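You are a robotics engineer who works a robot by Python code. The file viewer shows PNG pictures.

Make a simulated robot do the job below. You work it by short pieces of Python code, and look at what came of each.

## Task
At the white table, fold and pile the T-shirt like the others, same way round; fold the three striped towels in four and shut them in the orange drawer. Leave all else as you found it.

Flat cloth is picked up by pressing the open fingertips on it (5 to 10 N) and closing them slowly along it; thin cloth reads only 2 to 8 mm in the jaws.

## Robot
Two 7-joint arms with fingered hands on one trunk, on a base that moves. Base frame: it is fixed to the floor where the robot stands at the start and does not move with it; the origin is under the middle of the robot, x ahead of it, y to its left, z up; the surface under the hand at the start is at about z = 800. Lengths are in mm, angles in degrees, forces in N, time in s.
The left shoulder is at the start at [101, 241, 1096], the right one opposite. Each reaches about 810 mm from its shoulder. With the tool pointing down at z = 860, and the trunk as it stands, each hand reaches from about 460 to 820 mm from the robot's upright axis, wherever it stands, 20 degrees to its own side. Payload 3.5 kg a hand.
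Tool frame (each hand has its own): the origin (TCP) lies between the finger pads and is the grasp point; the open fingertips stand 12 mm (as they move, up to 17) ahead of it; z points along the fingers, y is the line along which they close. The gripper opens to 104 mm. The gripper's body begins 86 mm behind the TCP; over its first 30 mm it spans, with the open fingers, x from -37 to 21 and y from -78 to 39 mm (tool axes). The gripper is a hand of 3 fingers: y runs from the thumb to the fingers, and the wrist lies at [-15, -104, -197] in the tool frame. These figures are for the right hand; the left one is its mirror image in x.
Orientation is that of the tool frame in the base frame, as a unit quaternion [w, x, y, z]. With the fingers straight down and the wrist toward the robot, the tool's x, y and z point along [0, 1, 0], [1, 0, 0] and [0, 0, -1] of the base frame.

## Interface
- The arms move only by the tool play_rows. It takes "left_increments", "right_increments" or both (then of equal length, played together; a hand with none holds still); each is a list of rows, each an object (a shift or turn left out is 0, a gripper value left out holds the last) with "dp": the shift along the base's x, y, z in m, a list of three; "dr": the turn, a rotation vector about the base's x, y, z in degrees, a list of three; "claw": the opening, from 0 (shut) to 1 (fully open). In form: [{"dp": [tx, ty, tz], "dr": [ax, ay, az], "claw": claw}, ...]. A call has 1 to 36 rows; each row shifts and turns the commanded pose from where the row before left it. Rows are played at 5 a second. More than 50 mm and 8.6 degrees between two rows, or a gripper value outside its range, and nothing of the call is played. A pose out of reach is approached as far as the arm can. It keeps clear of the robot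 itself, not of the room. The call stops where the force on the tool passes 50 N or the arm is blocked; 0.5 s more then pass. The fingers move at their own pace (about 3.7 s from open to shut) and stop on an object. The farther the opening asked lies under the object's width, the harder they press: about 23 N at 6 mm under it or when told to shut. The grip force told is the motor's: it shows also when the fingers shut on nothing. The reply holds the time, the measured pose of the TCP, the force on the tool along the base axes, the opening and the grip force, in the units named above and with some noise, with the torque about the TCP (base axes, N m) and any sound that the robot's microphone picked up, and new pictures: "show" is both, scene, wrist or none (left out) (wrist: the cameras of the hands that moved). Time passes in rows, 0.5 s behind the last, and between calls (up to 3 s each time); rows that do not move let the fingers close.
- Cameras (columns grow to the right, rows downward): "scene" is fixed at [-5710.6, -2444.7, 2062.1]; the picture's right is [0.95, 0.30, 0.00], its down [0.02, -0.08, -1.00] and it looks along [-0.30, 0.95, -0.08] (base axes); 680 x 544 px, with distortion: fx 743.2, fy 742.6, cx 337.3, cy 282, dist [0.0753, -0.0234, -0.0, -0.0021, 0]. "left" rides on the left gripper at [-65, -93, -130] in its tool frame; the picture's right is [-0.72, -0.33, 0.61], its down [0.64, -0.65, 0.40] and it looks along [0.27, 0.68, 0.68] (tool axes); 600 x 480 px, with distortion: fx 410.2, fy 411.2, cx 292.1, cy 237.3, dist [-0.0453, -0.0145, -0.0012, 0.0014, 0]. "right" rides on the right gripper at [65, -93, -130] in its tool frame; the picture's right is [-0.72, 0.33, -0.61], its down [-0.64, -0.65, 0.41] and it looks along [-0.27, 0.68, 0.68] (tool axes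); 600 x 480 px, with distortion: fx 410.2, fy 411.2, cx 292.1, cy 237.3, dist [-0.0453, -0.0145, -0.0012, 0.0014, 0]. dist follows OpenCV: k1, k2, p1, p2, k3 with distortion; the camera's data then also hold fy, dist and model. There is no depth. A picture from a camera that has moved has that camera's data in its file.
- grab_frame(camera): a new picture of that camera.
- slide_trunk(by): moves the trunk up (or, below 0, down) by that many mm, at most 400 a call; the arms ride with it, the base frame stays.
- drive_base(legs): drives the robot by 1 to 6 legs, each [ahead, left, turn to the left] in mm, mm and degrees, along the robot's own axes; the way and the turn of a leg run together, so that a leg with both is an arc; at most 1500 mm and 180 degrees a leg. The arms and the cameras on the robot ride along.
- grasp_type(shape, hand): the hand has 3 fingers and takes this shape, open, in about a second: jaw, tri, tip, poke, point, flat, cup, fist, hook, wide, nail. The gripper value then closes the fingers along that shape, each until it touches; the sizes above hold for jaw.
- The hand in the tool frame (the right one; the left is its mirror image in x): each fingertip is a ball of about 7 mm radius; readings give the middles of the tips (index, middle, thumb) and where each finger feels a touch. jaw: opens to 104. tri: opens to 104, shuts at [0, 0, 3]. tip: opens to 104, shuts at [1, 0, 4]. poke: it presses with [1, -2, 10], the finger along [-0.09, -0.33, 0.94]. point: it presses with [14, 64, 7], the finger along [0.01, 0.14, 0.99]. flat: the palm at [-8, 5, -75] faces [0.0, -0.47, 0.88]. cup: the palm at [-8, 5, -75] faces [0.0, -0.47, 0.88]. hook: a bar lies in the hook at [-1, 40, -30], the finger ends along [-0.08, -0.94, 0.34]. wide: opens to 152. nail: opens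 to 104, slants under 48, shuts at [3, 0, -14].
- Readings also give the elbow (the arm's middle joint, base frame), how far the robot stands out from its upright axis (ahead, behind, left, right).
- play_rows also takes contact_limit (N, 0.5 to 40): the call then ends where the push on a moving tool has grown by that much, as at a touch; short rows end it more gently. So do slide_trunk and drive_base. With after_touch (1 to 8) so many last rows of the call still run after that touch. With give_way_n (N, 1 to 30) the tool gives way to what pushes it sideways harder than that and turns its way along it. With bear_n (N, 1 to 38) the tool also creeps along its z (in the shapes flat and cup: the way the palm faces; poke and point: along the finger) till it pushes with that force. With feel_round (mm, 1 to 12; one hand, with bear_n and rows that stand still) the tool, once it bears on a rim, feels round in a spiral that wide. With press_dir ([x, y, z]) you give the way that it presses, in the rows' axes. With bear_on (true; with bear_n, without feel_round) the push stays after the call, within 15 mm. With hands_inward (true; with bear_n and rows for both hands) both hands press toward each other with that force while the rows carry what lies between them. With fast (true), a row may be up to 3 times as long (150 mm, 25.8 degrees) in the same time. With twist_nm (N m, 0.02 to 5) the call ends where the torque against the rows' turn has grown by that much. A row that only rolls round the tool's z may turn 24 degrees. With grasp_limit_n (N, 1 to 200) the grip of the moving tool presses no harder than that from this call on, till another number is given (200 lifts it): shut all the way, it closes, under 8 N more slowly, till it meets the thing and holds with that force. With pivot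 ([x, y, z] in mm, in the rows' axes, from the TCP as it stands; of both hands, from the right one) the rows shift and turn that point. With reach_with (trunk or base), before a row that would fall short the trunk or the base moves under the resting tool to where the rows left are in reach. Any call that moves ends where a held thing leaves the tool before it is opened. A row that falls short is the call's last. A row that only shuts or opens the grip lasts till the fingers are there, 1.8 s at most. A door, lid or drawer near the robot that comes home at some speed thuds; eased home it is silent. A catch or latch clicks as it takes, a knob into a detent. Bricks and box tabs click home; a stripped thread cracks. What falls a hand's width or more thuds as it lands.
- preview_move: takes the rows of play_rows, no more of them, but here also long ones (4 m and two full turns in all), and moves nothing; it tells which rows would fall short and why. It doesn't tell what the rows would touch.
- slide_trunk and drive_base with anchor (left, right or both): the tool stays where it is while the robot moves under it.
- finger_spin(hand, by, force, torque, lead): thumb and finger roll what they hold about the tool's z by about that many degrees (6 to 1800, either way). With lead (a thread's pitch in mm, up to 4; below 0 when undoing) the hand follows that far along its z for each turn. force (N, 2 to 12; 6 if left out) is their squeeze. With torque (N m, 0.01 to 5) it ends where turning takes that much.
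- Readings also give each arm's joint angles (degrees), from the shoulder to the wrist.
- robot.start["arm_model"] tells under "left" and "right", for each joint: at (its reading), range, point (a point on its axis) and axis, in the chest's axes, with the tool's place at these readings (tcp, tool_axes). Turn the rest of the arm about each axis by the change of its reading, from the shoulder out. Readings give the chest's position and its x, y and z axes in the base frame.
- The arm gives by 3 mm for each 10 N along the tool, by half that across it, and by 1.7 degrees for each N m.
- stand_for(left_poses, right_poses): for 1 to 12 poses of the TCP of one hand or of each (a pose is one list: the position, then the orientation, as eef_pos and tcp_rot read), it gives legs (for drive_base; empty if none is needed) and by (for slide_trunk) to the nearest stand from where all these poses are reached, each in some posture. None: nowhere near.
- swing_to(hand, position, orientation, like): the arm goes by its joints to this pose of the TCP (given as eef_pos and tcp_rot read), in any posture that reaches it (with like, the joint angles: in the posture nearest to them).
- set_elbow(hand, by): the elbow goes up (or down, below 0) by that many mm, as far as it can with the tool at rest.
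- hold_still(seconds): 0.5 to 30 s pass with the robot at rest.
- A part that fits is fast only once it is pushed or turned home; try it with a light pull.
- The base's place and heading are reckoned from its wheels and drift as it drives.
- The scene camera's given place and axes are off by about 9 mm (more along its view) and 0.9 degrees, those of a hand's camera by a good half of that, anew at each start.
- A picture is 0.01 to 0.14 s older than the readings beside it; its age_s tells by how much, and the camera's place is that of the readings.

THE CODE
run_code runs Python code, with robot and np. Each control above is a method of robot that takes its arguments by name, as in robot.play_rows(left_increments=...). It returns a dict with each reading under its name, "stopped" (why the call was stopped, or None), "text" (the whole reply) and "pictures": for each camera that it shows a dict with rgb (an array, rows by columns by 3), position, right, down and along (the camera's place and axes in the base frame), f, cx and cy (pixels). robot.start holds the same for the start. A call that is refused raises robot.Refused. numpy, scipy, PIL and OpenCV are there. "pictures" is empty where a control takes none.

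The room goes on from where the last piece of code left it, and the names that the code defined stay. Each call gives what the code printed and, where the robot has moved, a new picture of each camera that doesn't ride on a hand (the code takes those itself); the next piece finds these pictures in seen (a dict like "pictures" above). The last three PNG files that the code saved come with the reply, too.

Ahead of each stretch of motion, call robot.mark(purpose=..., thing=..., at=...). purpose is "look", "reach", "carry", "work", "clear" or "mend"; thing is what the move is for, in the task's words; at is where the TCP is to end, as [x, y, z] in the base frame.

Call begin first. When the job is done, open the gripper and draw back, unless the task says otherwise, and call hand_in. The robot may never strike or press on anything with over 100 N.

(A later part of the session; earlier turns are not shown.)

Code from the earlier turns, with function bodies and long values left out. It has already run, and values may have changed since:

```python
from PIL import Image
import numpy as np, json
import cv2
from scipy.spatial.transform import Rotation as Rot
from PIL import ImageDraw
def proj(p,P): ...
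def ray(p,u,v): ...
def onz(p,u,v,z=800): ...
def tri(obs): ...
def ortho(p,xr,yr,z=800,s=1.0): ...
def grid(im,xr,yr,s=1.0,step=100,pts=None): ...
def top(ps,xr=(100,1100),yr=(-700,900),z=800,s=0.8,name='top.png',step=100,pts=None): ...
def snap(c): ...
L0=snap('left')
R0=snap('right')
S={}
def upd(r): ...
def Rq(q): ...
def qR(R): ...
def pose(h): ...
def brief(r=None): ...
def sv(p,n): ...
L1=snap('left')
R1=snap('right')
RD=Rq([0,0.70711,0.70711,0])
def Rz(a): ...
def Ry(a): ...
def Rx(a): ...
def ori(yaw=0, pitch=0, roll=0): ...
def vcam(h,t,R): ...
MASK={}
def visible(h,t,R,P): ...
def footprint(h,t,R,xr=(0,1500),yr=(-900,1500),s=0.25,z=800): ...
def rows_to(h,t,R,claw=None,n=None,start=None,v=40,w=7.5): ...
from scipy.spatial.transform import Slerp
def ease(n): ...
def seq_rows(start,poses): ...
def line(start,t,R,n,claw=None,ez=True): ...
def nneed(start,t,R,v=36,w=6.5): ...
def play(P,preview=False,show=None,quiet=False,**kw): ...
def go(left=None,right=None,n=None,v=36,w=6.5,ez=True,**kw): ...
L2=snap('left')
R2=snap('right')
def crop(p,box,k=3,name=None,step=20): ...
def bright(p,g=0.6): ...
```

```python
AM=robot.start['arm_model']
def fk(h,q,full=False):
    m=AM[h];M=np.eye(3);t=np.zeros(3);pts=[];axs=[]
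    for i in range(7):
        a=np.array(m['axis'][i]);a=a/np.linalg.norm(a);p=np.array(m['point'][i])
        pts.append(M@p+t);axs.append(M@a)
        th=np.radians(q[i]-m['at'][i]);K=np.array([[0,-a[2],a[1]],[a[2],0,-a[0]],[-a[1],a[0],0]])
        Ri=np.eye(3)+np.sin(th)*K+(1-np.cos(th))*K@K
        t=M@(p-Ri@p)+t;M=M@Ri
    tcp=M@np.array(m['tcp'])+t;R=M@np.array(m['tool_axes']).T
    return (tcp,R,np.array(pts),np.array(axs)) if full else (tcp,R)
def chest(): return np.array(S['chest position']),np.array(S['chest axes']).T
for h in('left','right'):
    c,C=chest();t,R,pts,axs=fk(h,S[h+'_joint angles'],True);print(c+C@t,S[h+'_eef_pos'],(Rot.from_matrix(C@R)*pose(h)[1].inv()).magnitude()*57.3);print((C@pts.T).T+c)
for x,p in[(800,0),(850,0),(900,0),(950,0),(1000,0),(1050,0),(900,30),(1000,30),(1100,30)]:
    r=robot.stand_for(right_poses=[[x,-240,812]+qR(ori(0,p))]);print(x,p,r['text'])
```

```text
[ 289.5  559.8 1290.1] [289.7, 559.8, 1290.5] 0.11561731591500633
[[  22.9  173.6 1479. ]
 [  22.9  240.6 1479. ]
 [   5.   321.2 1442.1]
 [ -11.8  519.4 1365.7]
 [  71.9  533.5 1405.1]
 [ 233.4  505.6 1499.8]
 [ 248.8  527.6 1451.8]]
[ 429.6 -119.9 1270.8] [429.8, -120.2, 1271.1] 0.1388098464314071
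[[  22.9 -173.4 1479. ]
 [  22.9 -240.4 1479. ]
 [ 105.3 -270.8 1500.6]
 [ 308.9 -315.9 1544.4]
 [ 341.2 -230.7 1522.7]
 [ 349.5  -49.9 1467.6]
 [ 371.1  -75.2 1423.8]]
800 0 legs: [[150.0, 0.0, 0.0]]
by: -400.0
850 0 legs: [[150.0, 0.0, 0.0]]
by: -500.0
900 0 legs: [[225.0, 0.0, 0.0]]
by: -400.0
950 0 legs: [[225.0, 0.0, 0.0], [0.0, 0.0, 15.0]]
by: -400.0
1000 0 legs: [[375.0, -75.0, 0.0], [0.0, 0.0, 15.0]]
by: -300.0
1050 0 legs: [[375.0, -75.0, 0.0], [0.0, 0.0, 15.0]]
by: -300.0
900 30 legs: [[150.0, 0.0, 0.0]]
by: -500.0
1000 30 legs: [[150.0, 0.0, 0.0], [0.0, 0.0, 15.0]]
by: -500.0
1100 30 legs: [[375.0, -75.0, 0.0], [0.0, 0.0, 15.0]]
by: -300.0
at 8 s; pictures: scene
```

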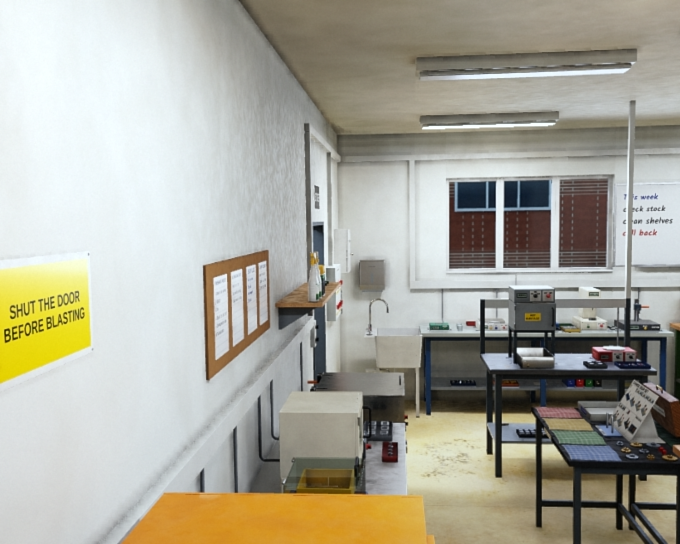

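```python
def tiles(items,k=8,r=14,name='t.png',cols=5,g=0.7):
    ims=[]
    for it in items:
        p,u,v=it[:3];u=int(round(u));v=int(round(v))
        im=np.pad(bright(p,g)['rgb'],((r,r),(r,r),(0,0)))[v:v+2*r+1,u:u+2*r+1]
        I=Image.fromarray(cv2.resize(im,None,fx=k,fy=k,interpolation=cv2.INTER_CUBIC));D=ImageDraw.Draw(I)
        c=(r+.5)*k;D.line([(c-4,c),(c+4,c)],fill='red');D.line([(c,c-4),(c,c+4)],fill='red');D.text((2,2),f'{it[3] if len(it)>3 else ""} {u},{v}',fill='red')
        ims.append(np.array(I))
    while len(ims)%cols:ims.append(np.zeros_like(ims[0]))
    Image.fromarray(np.vstack([np.hstack(ims[i:i+cols]) for i in range(0,len(ims),cols)])).save(name)
V=dict(L0=L0,L1=L1,L2=L2,R0=R0,R1=R1,R2=R2)
OB=dict(fsT=[('L1',339,87),('R1',134,31)],fsL=[('L1',397,48),('R1',177,93)],fpit=[('L1',406,58),('R1',162,102)],fseam=[('L1',350,148),('R1',37,36)],
 npit=[('R0',108,197),('R1',19,340)],nsL=[('R0',108,277),('R1',17,381)],colN=[('L0',288,83),('L1',426,231)],colF=[('L0',234,58),('L1',370,193)],
 tFR=[('L0',177,51),('L1',303,163)],tNL=[('L1',279,329),('L2',443,105)],nseam=[('L0',415,63),('L1',519,245)],BR=[('R0',459,76),('R1',327,172)],FR=[('R2',187,321)],FL=[('L2',277,329)],hemN=[('R2',142,245)],hemF=[('R0',466,125),('R1',327,205)])
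tiles([(V[a],u,v,n+' '+a) for n,o in OB.items() for a,u,v in o],cols=6,k=7)
```

```text
at 8 s; pictures: t.png
```

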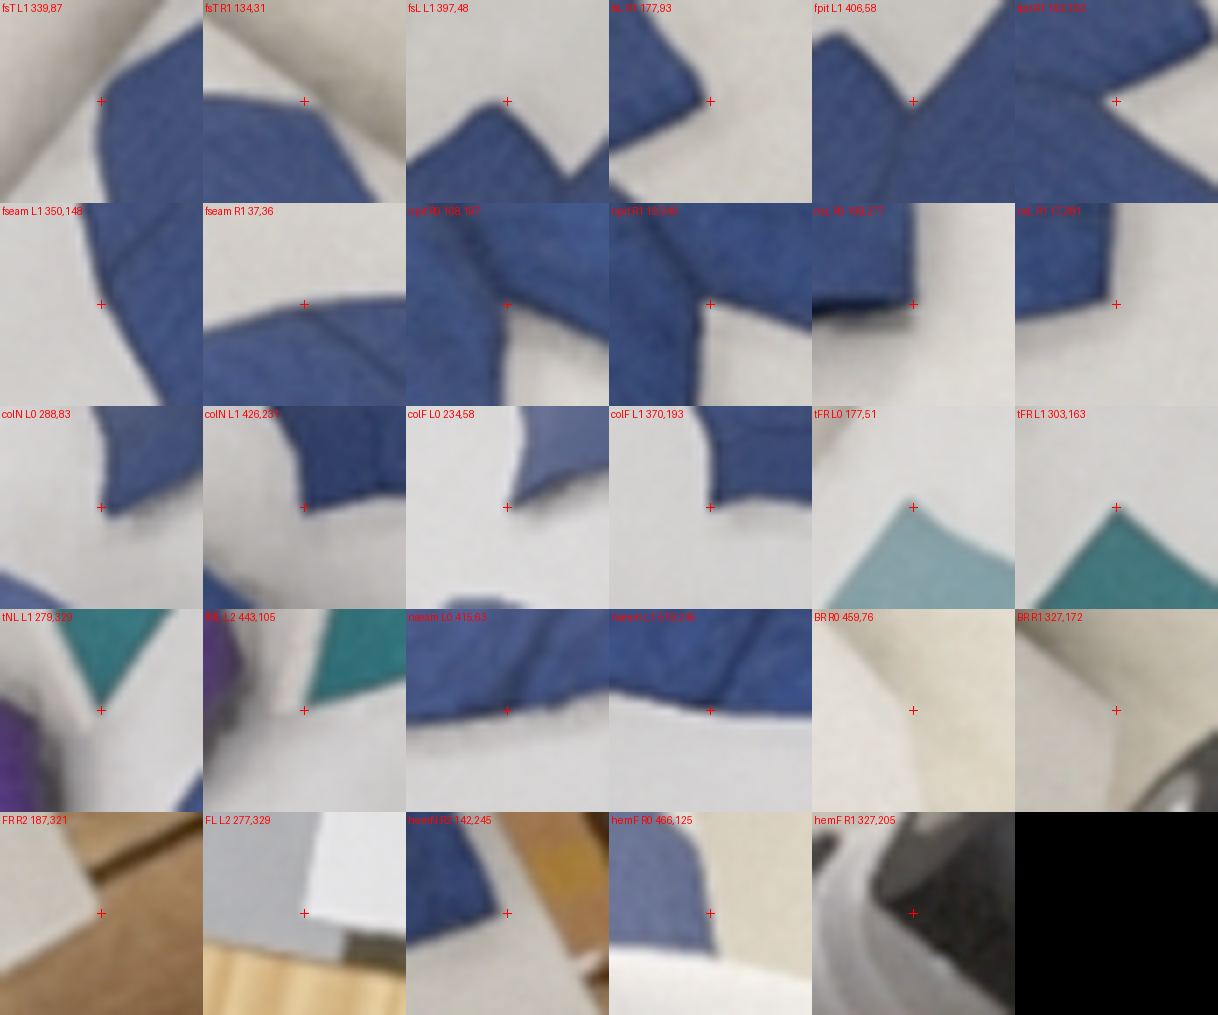

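```python
from scipy.optimize import least_squares
OB=dict(fsT=[('L1',339.3,85),('R1',135.5,32)],fsL=[('L1',395.5,48),('R1',176.3,93)],fpit=[('L1',406,59),('R1',160,102)],fseam=[('L1',350.5,146),('R1',36.5,37)],
 npit=[('R0',107.5,197),('R1',18,339.3)],nsL=[('R0',108.3,277.3),('R1',16,380.5)],colN=[('L0',288.7,84.3),('L1',426,232)],colF=[('L0',234.3,58.3),('L1',370.3,193)],
 tFR=[('L0',176.7,49.7),('L1',303,163)],tNL=[('L1',279,329),('L2',443.5,104.5)],nseam=[('L0',415,63),('L1',519,245)])
def corr(p,c):
    q=dict(p);M=np.array([p['right'],p['down'],p['along']]).T
    M2=M@Rot.from_rotvec(np.radians(c[:3])).as_matrix()
    q['position']=np.array(p['position'])+M@c[3:6];q['right'],q['down'],q['along']=M2.T
    return q
names=list(OB)
CORN=[('R0',458,76,1,0),('R1',327,171.5,1,0),('R2',187,321,0,0),('L2',277,329.5,0,1)]
def res(x):
    cl,cr=x[:6],x[6:12];u0,v0,th,W,D,z=x[12:18];r=[]
    Vc={k:corr(p,cl if k[0]=='L' else cr) for k,p in V.items()}
    for i,n in enumerate(names):
        X=np.array([x[18+2*i],x[19+2*i],z+3])
        for a,u,v in OB[n]: r+=list((np.array(proj(Vc[a],X))-[u,v])/0.8)
    for a,u,v,i,j in CORN:
        X=Rz(th).apply([u0+D*i,v0+W*j,z]);r+=list((np.array(proj(Vc[a],X))-[u,v])/0.8)
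    r+=list(cl[:3]/0.4)+list(cl[3:]/3.5)+list(cr[:3]/0.4)+list(cr[3:]/3.5)+[(z-800)/5]
    return np.array(r)
x0=np.r_[np.zeros(12),425,-438,13,1300,780,800,np.concatenate([onz(V[OB[n][0][0]],*OB[n][0][1:])[:2] for n in names])]
so=least_squares(res,x0);np.set_printoptions(precision=2)
print(so.x[:18]);print(np.abs(so.fun).max(),so.fun.std())
cov=np.linalg.inv(so.jac.T@so.jac);print(np.sqrt(np.diag(cov))[:18])
CC=dict(left=so.x[:6],right=so.x[6:12])
TH=so.x[14]
for i,n in enumerate(names):print(n,Rz(-TH).apply([so.x[18+2*i],so.x[19+2*i],0])[:2])
np.set_printoptions(precision=1)
```

```text
[  -0.17    0.36   -0.09    2.11   -0.67    5.49   -0.3    -0.07   -0.25    5.12   -3.17    0.75  422.04 -440.67   12.92 1294.23  776.15  803.04]
1.5699439794258576 0.48000476351208415
[0.21 0.16 0.22 2.39 2.46 2.21 0.2  0.13 0.19 2.55 2.83 2.41 1.86 3.34 0.28 4.34 6.02 2.33]
fsT [1191.61   95.16]
fsL [1109.25  -33.82]
fpit [1058.29  -15.9 ]
fseam [1019.98  209.6 ]
npit [559.38 -14.  ]
nsL [515.06 -34.37]
colN [734.44 271.61]
colF [887.94 270.59]
tFR [1110.31  299.33]
tNL [843.5  586.75]
nseam [599.79 211.58]
at 8 s; pictures: none, as the robot has not moved
```

```python
TF=dict(th=TH,o=np.zeros(3))   # table frame in the (odometry) base frame
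def B(p): return Rz(TF['th']).apply(np.array(p,float))+TF['o']
def T(p): return Rz(-TF['th']).apply(np.array(p,float)-TF['o'])
def BR(R): return Rz(TF['th'])*R
def TR(R): return Rz(-TF['th'])*R
def toT(p,h):
    q=corr(p,CC[h]);q['position']=T(q['position'])
    for k in('right','down','along'):q[k]=Rz(-TF['th']).apply(q[k])
    q['hand']=h;q['raw']={k:v for k,v in p.items() if k!='rgb'};q['TF']=dict(TF)
    return q
VT={k:toT(p,'left' if k[0]=='L' else 'right') for k,p in V.items()}
def top(ps,xr=(350,1250),yr=(-500,900),z=805,s=0.9,name='top.png',step=100,pts=None,mask=True,g=0.75):
    out=None
    for p in ps:
        im,m=ortho(bright(p,g),xr,yr,z,s)
        if mask:
            q=dict(p);q['rgb']=np.repeat(MASK[p['hand']][:,:,None]*255,3,2);mm,_=ortho(q,xr,yr,z,s);m=m&(mm[:,:,0]<128)
        if out is None: out=np.zeros_like(im)
        out[m]=im[m]
    I=grid(out,xr,yr,s,step,pts)
    if name:I.save(name)
    return I
top([VT[k] for k in('L0','R0','R2','L2','L1','R1')])
top([VT[k] for k in('L2','L1')],xr=(380,900),yr=(220,700),z=852,s=2,name='pile.png',step=50)
def tp(p,u,v,z=805): return onz(p,u,v,z)
for n,a,u,v,z in[('hemN','R2',140.7,245,805),('hemF','R2',33,1,805),('pile FR top','L1',573,361,848),('pile FL top','L2',422,335,848),('pile BR','L1',390,226,852),('pile BL','L1',288,348,852),('colL','L1',304,311,852),('colR','L1',356,247,852),('lower','L1',574,375,815)]:print(n,tp(VT[a],u,v,z))
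for n,o in dict(lineR=[('L0',264,155),('L1',442,302)],hand=[('L0',520,378),('L1',581,423)],pc=[('L0',482,216),('L1',572,359)],pl=[('L0',494,263),('L1',574,375)],BR=[('L0',229,71),('L1',390,226)]).items():print(n,*tri([(VT[a],u,v) for a,u,v in o]))
```

```text
hemN [ 564.9 -429.   805. ]
hemF [1063.1 -453.3  805. ]
pile FR top [444.  302.6 848. ]
pile FL top [444.5 570.3 848. ]
pile BR [765.3 303.1 852. ]
pile BL [762.9 576.5 852. ]
colL [788.7 511.8 852. ]
colR [792.  366.6 852. ]
lower [439.1 312.6 815. ]
lineR [605.3 345.9 860.6] [array([-0.,  0.]), array([ 0., -0.])]
hand [406.3 351.5 756.7] [array([ 0.1, -0.1]), array([-0.,  0.])]
pc [447.2 301.  842.2] [array([ 0.1, -0. ]), array([-0.,  0.])]
pl [439.3 312.7 813.9] [array([ 0.2, -0.2]), array([-0.1,  0.1])]
BR [763.4 302.2 854.4] [array([-0.6,  0.8]), array([ 0.4, -0.5])]
at 8 s; pictures: top.png, pile.png
```

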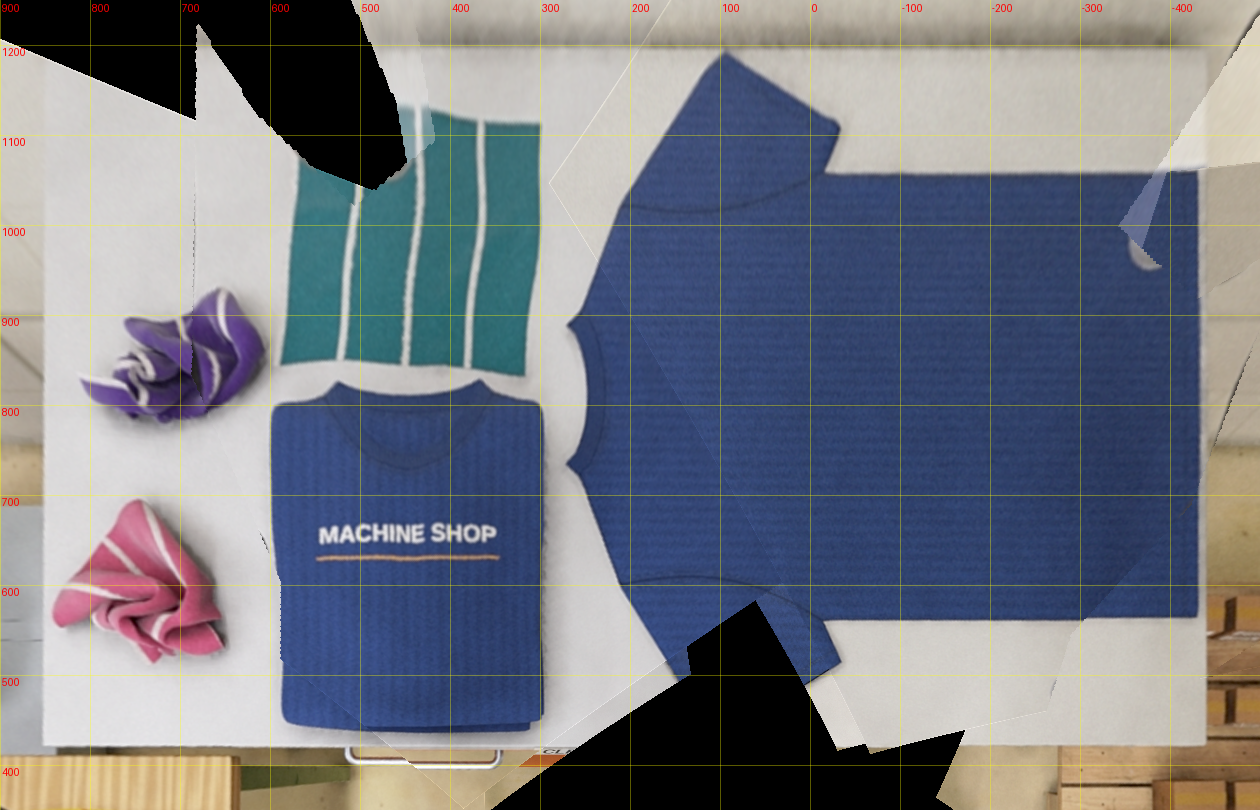

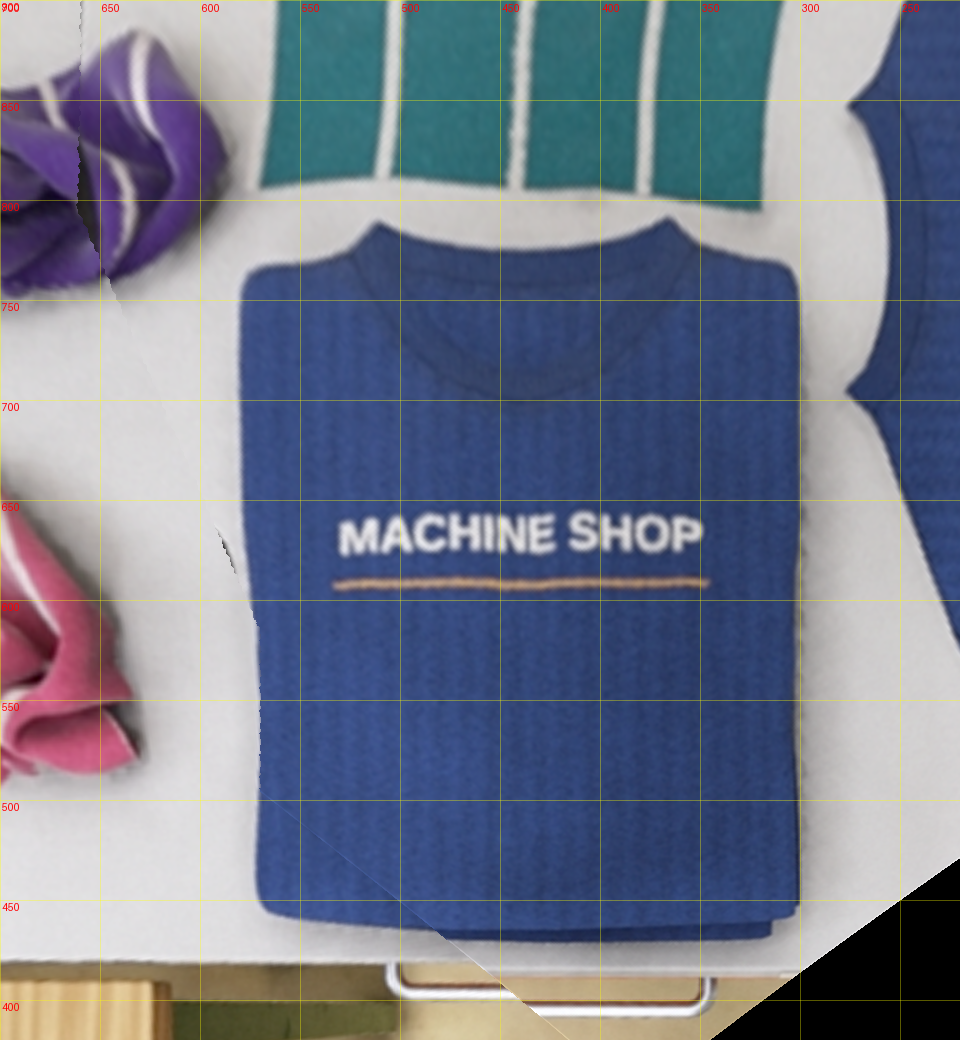

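```python
def ik(h,t,R,q0,c,C,it=60):
    tt=C.T@(np.array(t,float)-c);Rt=C.T@R.as_matrix();q=np.array(q0,float);lim=np.array(AM[h]['range']);lo,hi=lim[:,0]+3,lim[:,1]-3;mid=(lo+hi)/2
    for i in range(it):
        p,M,pts,axs=fk(h,q,True)
        e=np.r_[tt-p,200*Rot.from_matrix(Rt@M.T).as_rotvec()]
        if np.linalg.norm(e)<0.5:break
        J=np.vstack([np.cross(axs,p-pts).T,200*axs.T])
        w=np.ones(7)
        for k in range(3):
            Jw=J*w;dq=w*(Jw.T@np.linalg.solve(Jw@Jw.T+15**2*np.eye(6),e))
            sat=((q<=lo+.01)&(dq<0))|((q>=hi-.01)&(dq>0))
            if not (sat&(w>0)).any():break
            w[sat]=0
        dq=np.degrees(dq);dq*=min(1,20/max(1e-9,np.abs(dq).max()));q=np.clip(q+dq,lo,hi)
    return q,np.linalg.norm(e),c+C@pts[3]
def chest_at(z,base=(0,0,0)):
    tilt=np.interp(z,[906,1100,1479],[25,13.16,0.5]);x=3+360*np.sin(np.radians(tilt))
    Rb=Rz(base[2]);return Rb.apply([x,0,z])+[base[0],base[1],0],(Rb*Ry(tilt)).as_matrix()
QN=dict(left=[30,30,10,90,0,-30,0],right=[30,30,-10,90,0,30,0])
for z in(1000,1100,1200):
    c,C=chest_at(z);print('chest',z,c)
    for x in(350,385,420,600,750,785,820):
        q,e,el=ik('left',[x,235,818],ori(),robot.start['left_joint angles'],c,C);print(x,round(e),q.round(),el.round())
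```

```text
chest 1000 [ 121.8    0.  1000. ]
350 94 [  79.   62.  -40.  141.   82. -108.   67.] [288. 498. 932.]
385 72 [  76.   60.  -39.  141.   75. -107.   66.] [293. 492. 921.]
420 49 [  72.   58.  -37.  141.   67. -107.   64.] [295. 486. 906.]
600 0 [  71.   42.  -35.  116.   43. -100.   44.] [341. 428. 865.]
750 0 [ 86.  25. -40.  71.  37. -84.  25.] [409. 349. 903.]
785 0 [ 92.  19. -40.  56.  36. -78.  19.] [425. 321. 926.]
820 0 [101.  10. -40.  30.  37. -67.  10.] [440. 277. 969.]
chest 1100 [  85.    0. 1100.]
350 67 [  26.   48.  -20.  141.   41. -101.   48.] [176. 458. 897.]
385 43 [  26.   45.  -21.  141.   35. -101.   46.] [181. 447. 888.]
420 18 [  26.   42.  -20.  141.   29. -101.   44.] [181. 435. 876.]
600 0 [ 51.  33. -31. 105.  28. -87.  34.] [282. 393. 903.]
750 0 [ 75.  16. -36.  52.  30. -67.  17.] [375. 309. 977.]
785 0 [ 88.   6. -36.  19.  32. -53.   6.] [ 401.  258. 1037.]
820 33 [ 93.   2. -52.   5.  49. -44.   3.] [ 399.  271. 1030.]
chest 1200 [  64.4    0.  1200. ]
350 6 [-13.  13.  -3. 141.   4. -80.  13.] [ -6. 308. 915.]
385 0 [ -6.  18.  -7. 137.   5. -82.  17.] [ 33. 329. 911.]
420 0 [  2.  21. -10. 131.   8. -83.  21.] [ 73. 346. 913.]
600 0 [ 38.  23. -25.  90.  17. -73.  24.] [239. 348. 960.]
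750 6 [ 77.   4. -30.  11.  27. -39.   3.] [ 372.  245. 1102.]
785 39 [ 76.  12. -69.  26.  51. -38.  21.] [ 372.  231. 1104.]
820 72 [ 77.  12. -76.  25.  54. -34.  25.] [ 370.  226. 1098.]
at 8 s; pictures: none, as the robot has not moved
```

```python
def via(start,wps,n):
    # smooth path through waypoints (pos,R), n rows, eased
    from scipy.interpolate import CubicSpline
    P=[start[0]]+[np.array(w[0],float) for w in wps];Rs=[start[1]]+[w[1] for w in wps]
    d=np.r_[0,np.cumsum([max(np.linalg.norm(P[i+1]-P[i]),(Rs[i+1]*Rs[i].inv()).magnitude()*57.3*5.5,1e-3) for i in range(len(P)-1)])]
    cs=CubicSpline(d,np.array(P),bc_type='natural');sl=Slerp(d,Rot.concatenate(Rs))
    out=[]
    for s in np.clip(ease(n)[1:]*d[-1],0,d[-1]):
        k=min(len(wps)-1,int(np.searchsorted(d,s-1e-6))-1);k=max(k,0)
        out.append((cs(s),sl(s),wps[k][2] if len(wps[k])>2 else None))
    return out
Pr=via(pose('right'),[([300,-480,1290],ori(-105,0)),([-20,-640,1310],ori(-160,0))],22)
play({'right':Pr},preview=True)
t,R=Pr[-1][:2]
for z in(0,800):
    xs=np.arange(0,-1300,-100);ys=np.arange(800,-1100,-100);Yg,Xg=np.meshgrid(ys,xs)
    print(z);print('\n'.join(''.join('#' if a else '.' for a in row) for row in visible('right',t,R,np.stack([Xg,Yg,0*Xg+z],-1))))
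```

```text
right hand would fall short: row 12, 13, 14, 15, 16, 17, 18, 19, 20, 21, 22 (row 12: joint 3, 6 at its end (1 is at the shoulder); short by 14.0 mm and 2.0 degrees; another posture of the arm reaches the last pose; with reach_with the robot looks for a place from which the rows are in reach)
right fingertips at the last pose, as now bent (base frame): [[-72.0, -665.0, 1306.0], [-79.0, -649.0, 1305.0], [36.0, -620.0, 1308.0]]
0
...................
.............###...
............######.
...........########
...........########
...........########
...........########
...........########
......#....########
.....#.....########
....##.....########
...###.....########
..###......########
800
..............##...
.............####..
.............######
...........#.######
..........#..######
.........##..######
........##...######
.......###......###
......###.......###
.......##.......###
................###
................###
................###
at 8 s; pictures: scene
```

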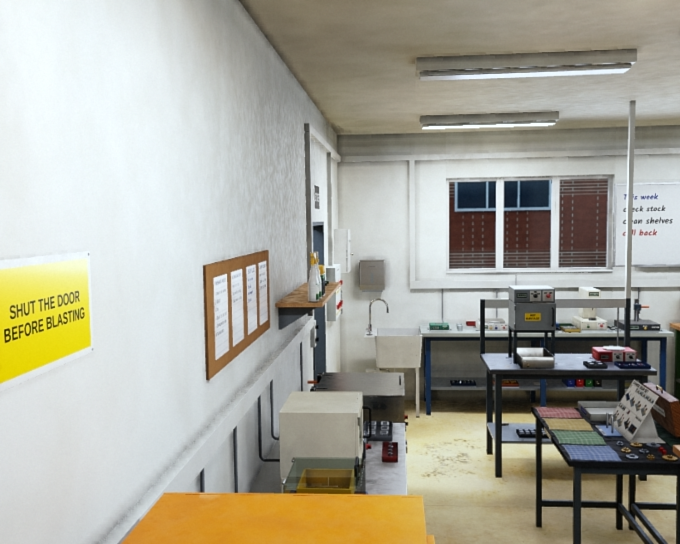

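```python
rng=np.random.default_rng(0)
Pt=np.array([[x,y,z] for x in(-400,-550,-700) for y in(-500,-300,-100,100,300) for z in(0,400)],float)
c,C=chest()
def score(h,q):
    t,R,pts,axs=fk(h,q,True);t=c+C@t;R=Rot.from_matrix(C@R);el=c+C@pts[3]
    if t[2]<1050 or np.hypot(*t[:2])<480 or t[0]>650: return -9,t,R
    cam=vcam(h,t,R)['position']
    ok=visible(h,t,R,Pt)
    d=Pt[:,:2]-cam[:2];s=np.clip(-(d@cam[:2])/(d*d).sum(1),0,1);near=np.linalg.norm(cam[:2]+d*s[:,None],axis=1)
    ok&=near>200
    return ok.mean()-np.abs(q-np.array(S[h+'_joint angles'])).max()/400-np.abs(q-np.array(S[h+'_joint angles'])).sum()/2000,t,R
for h in('right','left'):
    lim=np.array(AM[h]['range']);q0=np.array(S[h+'_joint angles']);best=[]
    for i in range(6000):
        q=np.clip(q0+rng.normal(0,50,7),lim[:,0]+8,lim[:,1]-8);best.append((score(h,q)[0],q))
    best.sort(key=lambda a:-a[0])
    for s,q in best[:3]:
        for i in range(600):
            q2=np.clip(q+rng.normal(0,5,7),lim[:,0]+8,lim[:,1]-8);s2=score(h,q2)[0]
            if s2>s:s,q=s2,q2
        s,t,R=score(h,q);print(h,round(s,2),visible(h,t,R,Pt).mean().round(2),q.round(),t.round(),np.round(qR(R),3).tolist(),R.as_matrix()[:,2].round(2).tolist(),(R*pose(h)[1].inv()).magnitude()*57.3)
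```

```text
right 0.73 1.0 [  95.   85. -133.   50.  -71.  107.  -37.] [ 124. -661. 1163.] [0.09, -0.625, 0.763, 0.138] [-0.04, 0.32, -0.95] 142.22459607057957
right 0.73 1.0 [  96.   83. -139.   47.  -64.  105.  -39.] [ 132. -656. 1155.] [0.114, -0.614, 0.769, 0.136] [0.01, 0.35, -0.94] 143.68947041056893
right 0.72 1.0 [  78.   86. -111.   42.  -72.  106.  -52.] [ 146. -675. 1172.] [0.193, -0.663, 0.714, 0.109] [0.13, 0.41, -0.9] 135.7806322404783
left 0.82 1.0 [ -58.   39.   53.   79.   64. -107.   88.] [ -72.  563. 1061.] [-0.152, -0.462, 0.79, -0.374] [0.1, -0.73, -0.67] 100.2389488705314
left 0.83 1.0 [ -58.   26.   60.   83.   59. -107.   24.] [-135.  506. 1069.] [-0.167, 0.002, 0.832, -0.529] [-0.28, -0.88, -0.39] 67.69917308581383
left 0.85 1.0 [ -57.   28.   56.   85.   54. -107.   51.] [-122.  519. 1055.] [-0.201, -0.193, 0.844, -0.458] [-0.16, -0.85, -0.5] 77.55139602174856
at 8 s; pictures: none, as the robot has not moved
```

```python
robot.mark(purpose='look',thing='the floor behind the robot, before backing from the white table',at=[135,-650,1165])
r=upd(robot.swing_to(hand='right',position=[135,-650,1165],orientation=[0.09,-0.625,0.763,0.138],like=[95,82,-130,54,-71,105,-37]));brief(r)
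def snapT(h): return toT(snap(h),h)
VT['R3']=snapT('right');sv(VT['R3'],'r.png')
top([VT['R3'],VT['R2']],xr=(-1500,700),yr=(-1500,900),z=0,s=0.35,step=200)
```

```text
left [289.9, 559.9, 1290.4] [-0.02, 0.299, 0.952, -0.065] F [0.3, -0.3, 0.1] w 103.5 gf 0.1 q [-25.4, 62.8, 50.4, 120.3, 50.6, -104.9, 54.1] elb [-12.0, 519.0, 1366.0]
right [134.6, -649.8, 1164.9] [0.09, -0.624, 0.764, 0.139] F [-0.2, 0.3, -0.1] w 103.7 gf 0.1 q [88.0, 86.3, -122.3, 53.0, -73.4, 108.4, -33.0] elb [66.0, -540.0, 1463.0]
t 10.3 base [-2.9, 0.6, 0.0] trunk [-574.0, 180.0] chest [3.3, 0.1, 1480.4] [0.0085, 0.0, 1.0] out [340.0, 240.0, 640.0, 800.0]
at 10 s; pictures: scene, r.png, top.png
```

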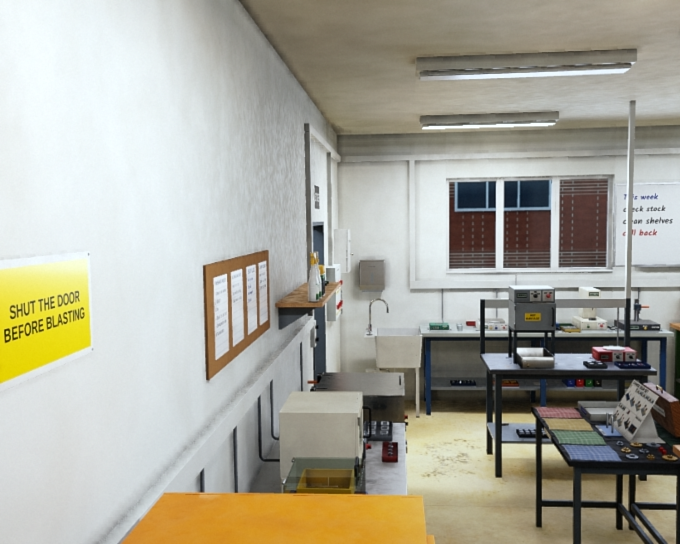

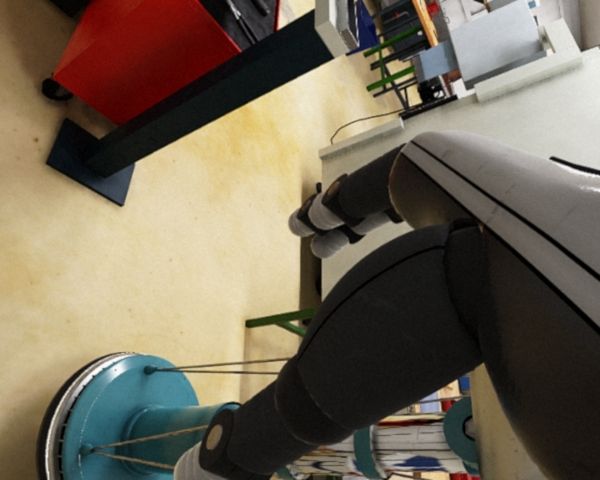

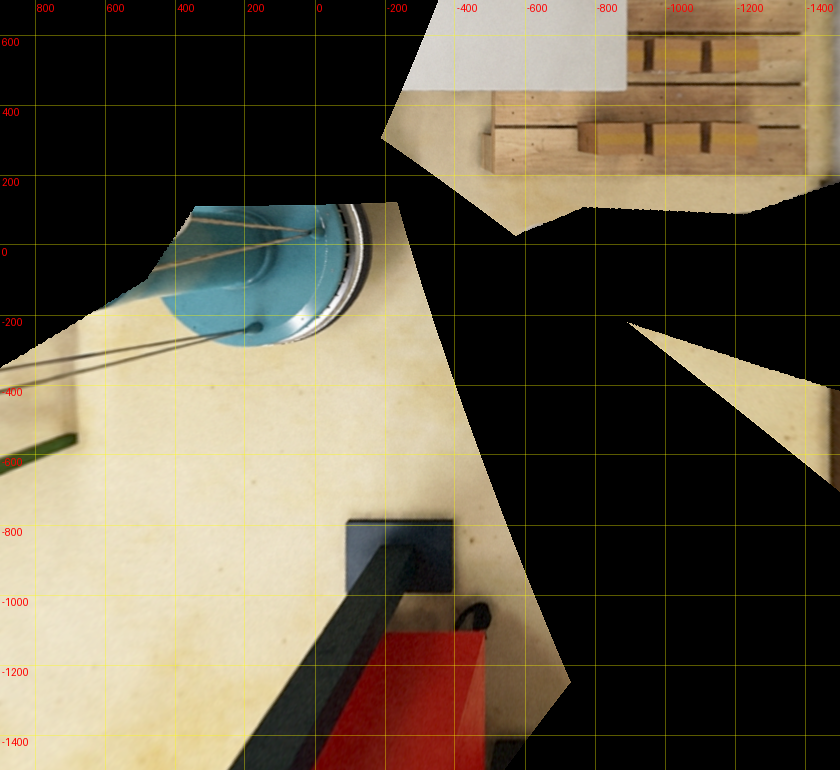

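```python
n=28
Pr=via(pose('right'),[([480,-520,1230],ori(-95,0),0.62),([670,-235,1280],ori(0),0.62)],n)
Pl=via(pose('left'),[([590,245,1280],ori(0),0.62)],n)
print([ (round(np.linalg.norm(r['dp'])*1000),round(np.linalg.norm(r['dr']),1)) for r in seq_rows(pose('right'),Pr)])
play({'right':Pr,'left':Pl},preview=True)
```

```text
[(17, np.float64(4.1)), (19, np.float64(4.6)), (21, np.float64(5.1)), (23, np.float64(5.7)), (25, np.float64(6.1)), (26, np.float64(6.6)), (28, np.float64(7.0)), (29, np.float64(7.4)), (30, np.float64(7.8)), (31, np.float64(8.0)), (31, np.float64(8.3)), (31, np.float64(8.5)), (31, np.float64(8.6)), (31, np.float64(8.6)), (31, np.float64(8.6)), (30, np.float64(8.6)), (30, np.float64(8.5)), (30, np.float64(8.3)), (29, np.float64(8.0)), (28, np.float64(7.8)), (27, np.float64(7.4)), (26, np.float64(7.0)), (25, np.float64(6.6)), (23, np.float64(6.1)), (21, np.float64(5.7)), (20, np.float64(5.1)), (18, np.float64(4.6)), (15, np.float64(4.1))]
every row is in reach
left fingertips at the last pose, as now bent (base frame): [[648.0, 239.0, 1277.0], [649.0, 256.0, 1276.0], [531.0, 245.0, 1278.0]]
right fingertips at the last pose, as now bent (base frame): [[728.0, -229.0, 1277.0], [730.0, -246.0, 1276.0], [611.0, -235.0, 1278.0]]
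at 10 s; pictures: scene
```

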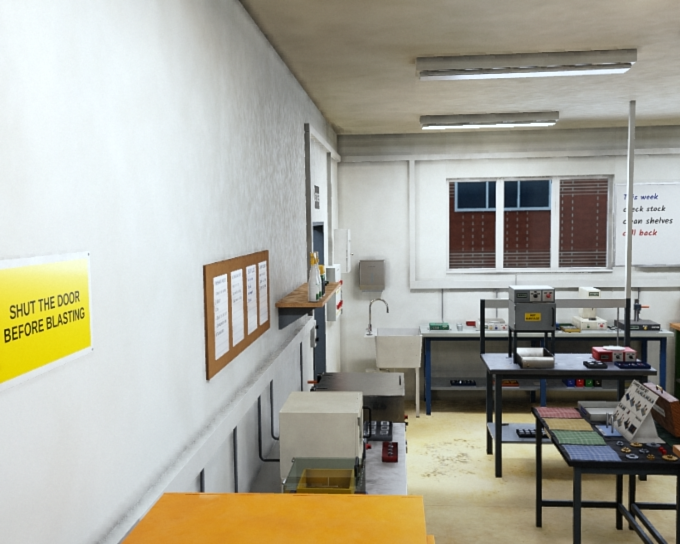

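```python
n=30
Pr=via(pose('right'),[([480,-520,1230],ori(-95,0),0.55),([670,-235,1280],ori(0),0.55)],n)
Pl=via(pose('left'),[([590,245,1280],ori(0),0.55)],n)
robot.mark(purpose='reach',thing="the T-shirt's near sleeve and hem",at=B([590,-400,930]).tolist())
play({'right':Pr,'left':Pl})
def baseT():
    x,y,hd=S['robot x, y, heading'];p=T([x,y,0]);return np.array([p[0],p[1],hd-TF['th']])
def leg_to(u,v,hd,frm=None):
    b=baseT() if frm is None else np.array(frm,float);d=Rz(-b[2]).apply([u-b[0],v-b[1],0])[:2];th=np.radians(hd-b[2])
    Vm=np.eye(2) if abs(th)<1e-4 else np.array([[np.sin(th),-(1-np.cos(th))],[1-np.cos(th),np.sin(th)]])/th
    a=np.linalg.solve(Vm,d);return [float(a[0]),float(a[1]),float(hd-b[2])]
def poseT(h):
    t,R=pose(h);return T(t),TR(R)
def ypr(R):
    e=(R*RD.inv()).as_euler('ZYX',degrees=True);return np.array([e[0],-e[1],e[2]])
def brief(r=None):
    if r is not None and r.get('stopped'): print('STOPPED',r['stopped'])
    for h in('left','right'):
        t,R=poseT(h)
        print(h,t,'ypr',ypr(R),'F',Rz(-TF['th']).apply(S[h+'_contact_force']),'w',S[h+'_gripper_width'],'gf',S[h+'_gripper_force'],'q',np.round(S[h+'_joint angles']).astype(int).tolist(),'elb',T(S[h+'_elbow']).round())
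    c,C=chest();print('t',S['time_s'],'base',baseT(),'trunk',S['trunk travel left (down, up)'],'chest',T(c),'tilt',round(np.degrees(np.arccos(min(1,np.sqrt(max(0,1-C[2,0]**2))))),1),'out',S['stands out'])
    if r is not None:
        for k in r:
            if k not in robot.start and not k.endswith(('_eef_pos',)):print('  ',k,r[k])
def drive(u,v,hd,**kw):
    r=upd(robot.drive_base(legs=[leg_to(u,v,hd)],**kw));brief(r);return r
drive(-150,-165,0)
print(S['left_fingertips'],S['right_fingertips'])
VT['L4']=snapT('left');VT['R4']=snapT('right');sv(VT['L4'],'l.png');sv(VT['R4'],'r.png')
top([VT['L4'],VT['R4']])
```

```text
left [589.9, 245.0, 1280.4] [0.0, 0.707, 0.707, -0.002] F [-0.2, 0.1, -0.3] w 55.9 gf 0.0 q [-60.7, 146.6, 42.6, 86.0, 84.4, -37.9, 58.4] elb [263.0, 390.0, 1587.0]
right [670.0, -234.7, 1280.7] [0.001, 0.707, 0.707, -0.002] F [-0.5, -0.3, -0.1] w 56.1 gf 0.0 q [97.4, 25.9, -106.3, 53.9, -97.3, 51.1, -145.5] elb [305.0, -347.0, 1505.0]
t 16.8 base [-2.9, 0.6, 0.0] trunk [-574.0, 180.0] chest [2.9, 0.2, 1479.1] [0.0083, 0.0001, 1.0] out [740.0, 240.0, 470.0, 420.0]
left [ 447.3   79.6 1280. ] ypr [ 0.3 -0.2 -0.1] F [-0.2 -0.3  0. ] w 55.9 gf 0.0 q [-61, 147, 42, 86, 84, -38, 58] elb [ 120.  223. 1587.]
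right [ 529.5 -400.2 1280.4] ypr [ 0.2 -0.1 -0.2] F [ 0.1  0.1 -0.1] w 56.1 gf 0.0 q [97, 26, -106, 54, -97, 51, -145] elb [ 165. -515. 1505.]
t 19.2 base [-140.4 -166.6    0.6] trunk [-573.0, 181.0] chest [-138.5 -167.9 1479.1] tilt 0.5 out [740.0, 240.0, 470.0, 420.0]
[[-6.0, 36.4, 4.0], [10.5, 35.6, 3.7], [-0.7, -36.2, 3.2]] [[6.3, 36.9, 4.9], [-10.5, 36.1, 4.1], [0.3, -36.0, 2.8]]
at 19 s; pictures: scene, l.png, r.png, top.png
```

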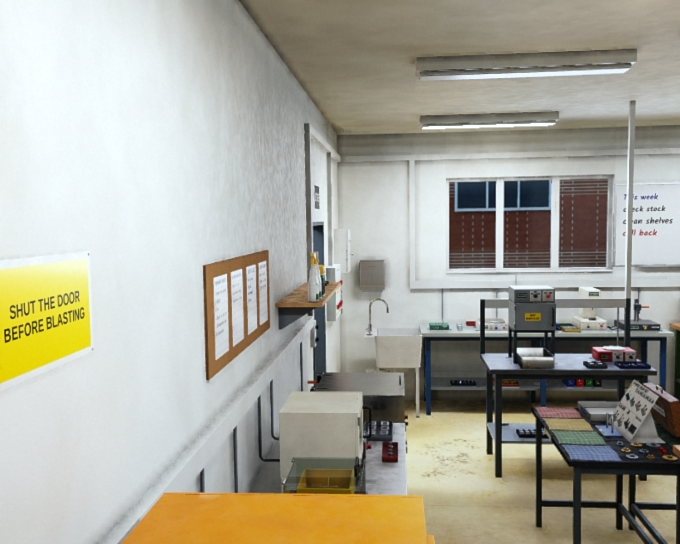

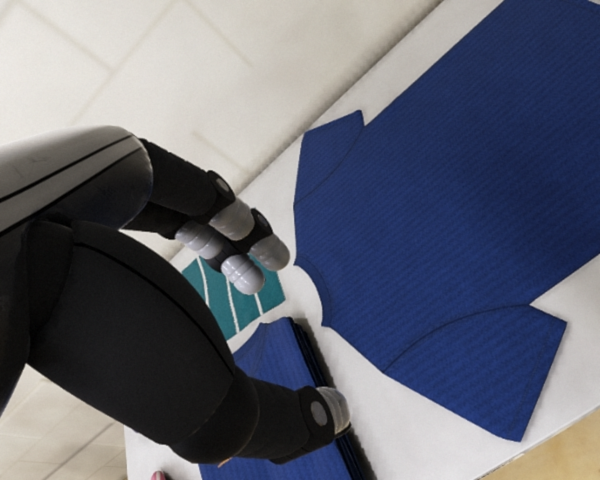

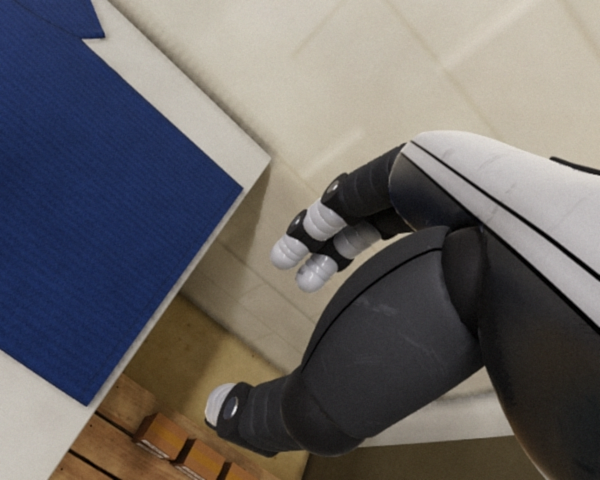

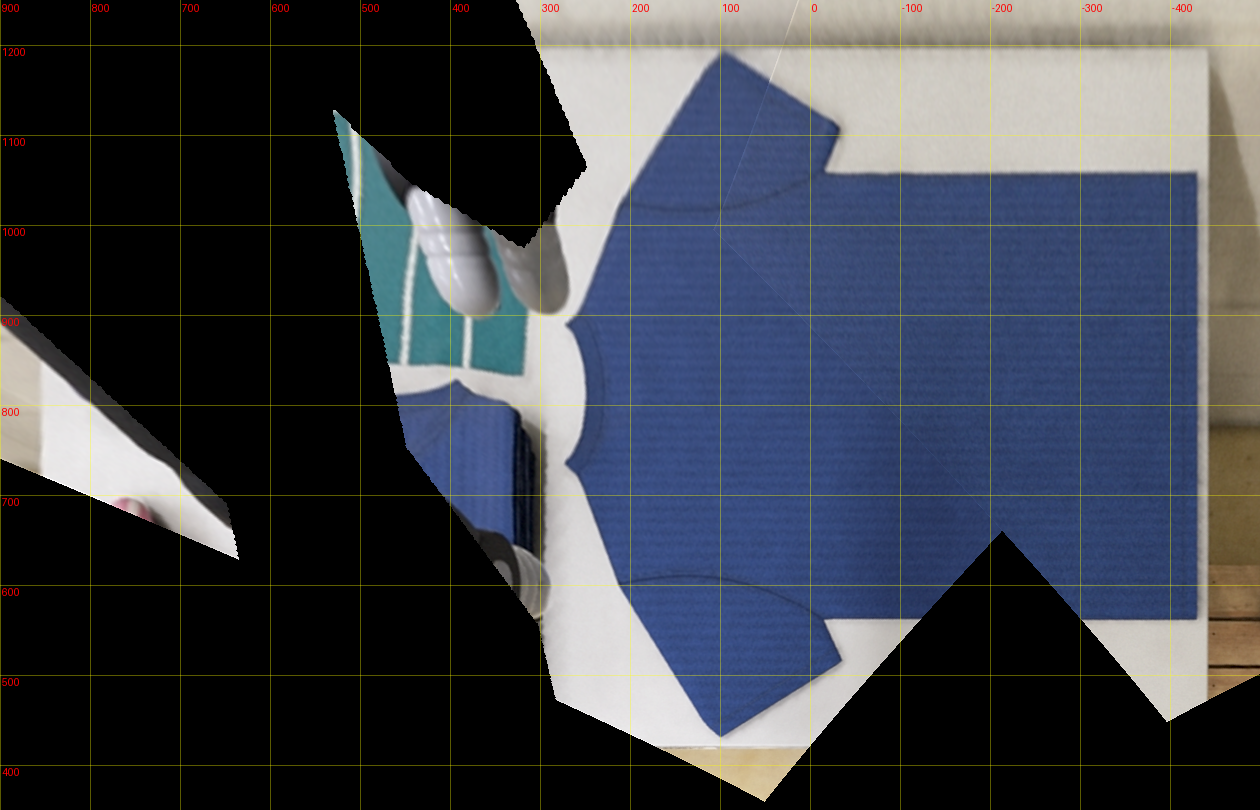

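```python
def chest_at(z,base=None):
    if base is None:base=baseT()
    tilt=np.interp(z,TILT[0],TILT[1]);x=3+360*np.sin(np.radians(tilt))
    Rb=Rz(base[2]);return Rb.apply([x,0,z])+[base[0],base[1],0],(Rb*Ry(tilt)).as_matrix()
TILT=[[906,1100,1479],[25,13.16,0.5]]
def family(h,t,R,c,C,N=80,seed=0):
    rng=np.random.default_rng(seed);lim=np.array(AM[h]['range']);out=[]
    for i in range(N):
        q,e,el=ik(h,t,R,rng.uniform(lim[:,0]*.7,lim[:,1]*.7),c,C,80)
        if e<1:out.append((np.minimum(q-lim[:,0],lim[:,1]-q).min(),q,el))
    return out
c,C=chest_at(1130)
f=family('left',[470,85,818],ori(),c,C)
for m,q,el in sorted(f,key=lambda a:a[2][2])[::2]:print(round(m),q.round(),el.round())
crop(bright(VT['L4'],0.45),(220,300,420,480),5,'a.png')
```

```text
24 [ 41.   1.   3.  98.   2. -89.  -3.] [124.  84. 874.]
20 [ 41.  -3.   7.  98.  -1. -89.  -7.] [126.  65. 875.]
19 [ 41.  -4.   7.  98.  -2. -89.  -8.] [126.  62. 876.]
27 [ 41.  11.  -6.  98.  10. -88.   7.] [123. 130. 879.]
14 [ 42.  -9.  13.  98.  -7. -89. -15.] [129.  34. 881.]
27 [ 41.  13.  -9.  98.  12. -88.  10.] [123. 142. 882.]
28 [ 42.  16. -11.  98.  14. -87.  13.] [123. 153. 886.]
28 [ 42.  17. -13.  98.  15. -87.  14.] [123. 160. 888.]
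8 [ 44. -15.  19.  98. -12. -88. -21.] [133.   6. 890.]
6 [ 44. -17.  21.  98. -13. -87. -23.] [135.  -0. 893.]
5 [ 45. -18.  22.  98. -14. -87. -24.] [135.  -5. 896.]
4 [ 45. -19.  23.  98. -15. -87. -25.] [136. -10. 898.]
36 [ 51.  35. -35.  98.  30. -79.  33.] [132. 235. 939.]
40 [ 56.  40. -45.  98.  34. -75.  40.] [138. 255. 964.]
45 [ 64.  45. -57.  98.  39. -70.  46.] [145. 272. 995.]
23 [  65.   45.  -58.   98. -141.   70. -133.] [146. 273. 997.]
46 [ 73.  48. -71.  98.  42. -65.  53.] [ 153.  282. 1026.]
46 [ 85.  49. -88.  98.  46. -59.  60.] [ 163.  287. 1064.]
44 [  96.   49. -103.   98.   49.  -53.   66.] [ 172.  285. 1097.]
40 [ 100.   48. -107.   98.   49.  -51.   68.] [ 175.  283. 1107.]
27 [ 108.   45. -120.   98.   51.  -46.   74.] [ 183.  274. 1137.]
3 [-63. 139.  47.  98.  52. -39.  82.] [ 193.  258. 1169.]
4 [-59. 143.  40.  98.  52. -35.  87.] [ 198.  245. 1186.]
3 [-58. 144.  37.  98.  52. -34.  89.] [ 200.  241. 1192.]
3 [-58. 144.  37.  98.  52. -34.  89.] [ 200.  241. 1193.]
at 19 s; pictures: a.png
```

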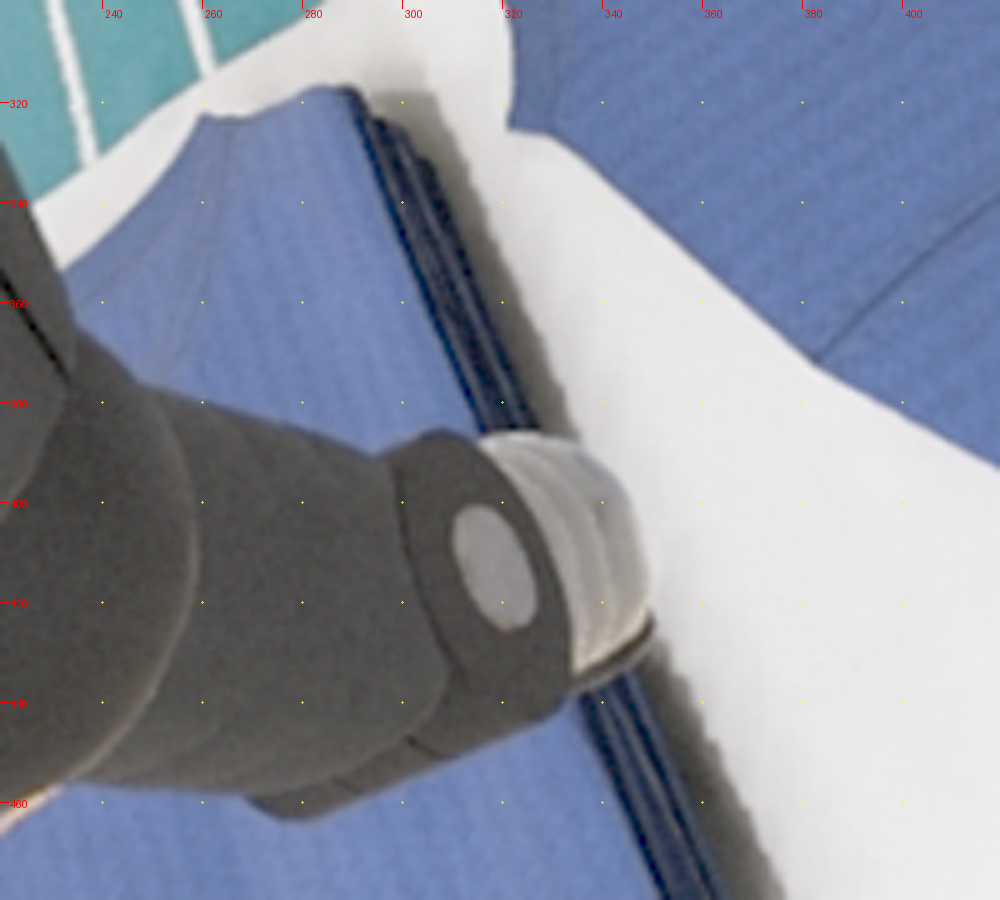

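```python
def swing(h,t,R,like=None):
    kw=dict(like=[float(a) for a in like]) if like is not None else {}
    r=upd(robot.swing_to(hand=h,position=B(t).tolist(),orientation=qR(BR(R)),**kw));brief(r);return r
def trunk(by,**kw):
    r=upd(robot.slide_trunk(by=float(by),**kw));brief(r);return r
robot.mark(purpose='reach',thing="the T-shirt's near sleeve",at=B([472,88,890]).tolist())
swing('left',[470,88,1235],ori(),[64,40,-57,80,39,-60,46])
robot.mark(purpose='reach',thing="the T-shirt's near hem corner",at=B([590,-400,890]).tolist())
swing('right',[520,-400,1235],ori(),[70,25,-57,60,39,-50,40])
trunk(-345)
```

```text
left [ 469.7   88.4 1235.3] ypr [-0.  -0.  -0.2] F [-0.  -0.1 -0.1] w 55.9 gf 0.1 q [67, 36, -59, 77, 47, -70, 35] elb [ 121.  232. 1389.]
right [ 529.  -400.8 1280.6] ypr [ 0.2 -0.1 -0.2] F [ 0.1 -0.   0.2] w 56.1 gf 0.0 q [97, 26, -106, 54, -97, 51, -145] elb [ 165. -515. 1505.]
t 23.8 base [-140.6 -166.8    0.6] trunk [-573.0, 181.0] chest [-139.2 -168.5 1479.2] tilt 0.5 out [740.0, 240.0, 480.0, 420.0]
left [ 469.8   88.  1235.1] ypr [-0.  -0.1 -0.1] F [-0.2  0.   0. ] w 55.9 gf 0.1 q [67, 36, -59, 77, 47, -70, 35] elb [ 121.  232. 1389.]
right [ 519.4 -400.1 1235.2] ypr [-0.1 -0.2 -0.1] F [-0.  -0.1  0.6] w 56.1 gf 0.1 q [75, 27, -67, 58, 51, -63, 31] elb [ 157. -519. 1415.]
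t 28.1 base [-140.5 -166.8    0.6] trunk [-573.0, 181.0] chest [-139.2 -168.5 1479.8] tilt 0.5 out [730.0, 240.0, 480.0, 430.0]
left [470.3  88.1 890.7] ypr [-0.   0.1 -0.1] F [-0.  -0.2  0. ] w 55.9 gf 0.0 q [58, 36, -34, 98, 35, -86, 32] elb [147. 236. 974.]
right [ 520.1 -400.4  890.8] ypr [-0.  -0.  -0.2] F [-0.7  0.1  0.3] w 56.1 gf 0.0 q [66, 29, -38, 84, 33, -82, 30] elb [ 184. -537.  990.]
t 33.0 base [-140.6 -166.8    0.6] trunk [-228.0, 526.0] chest [ -72.9 -168.3 1134. ] tilt 11.1 out [730.0, 240.0, 480.0, 450.0]
at 33 s; pictures: scene
```

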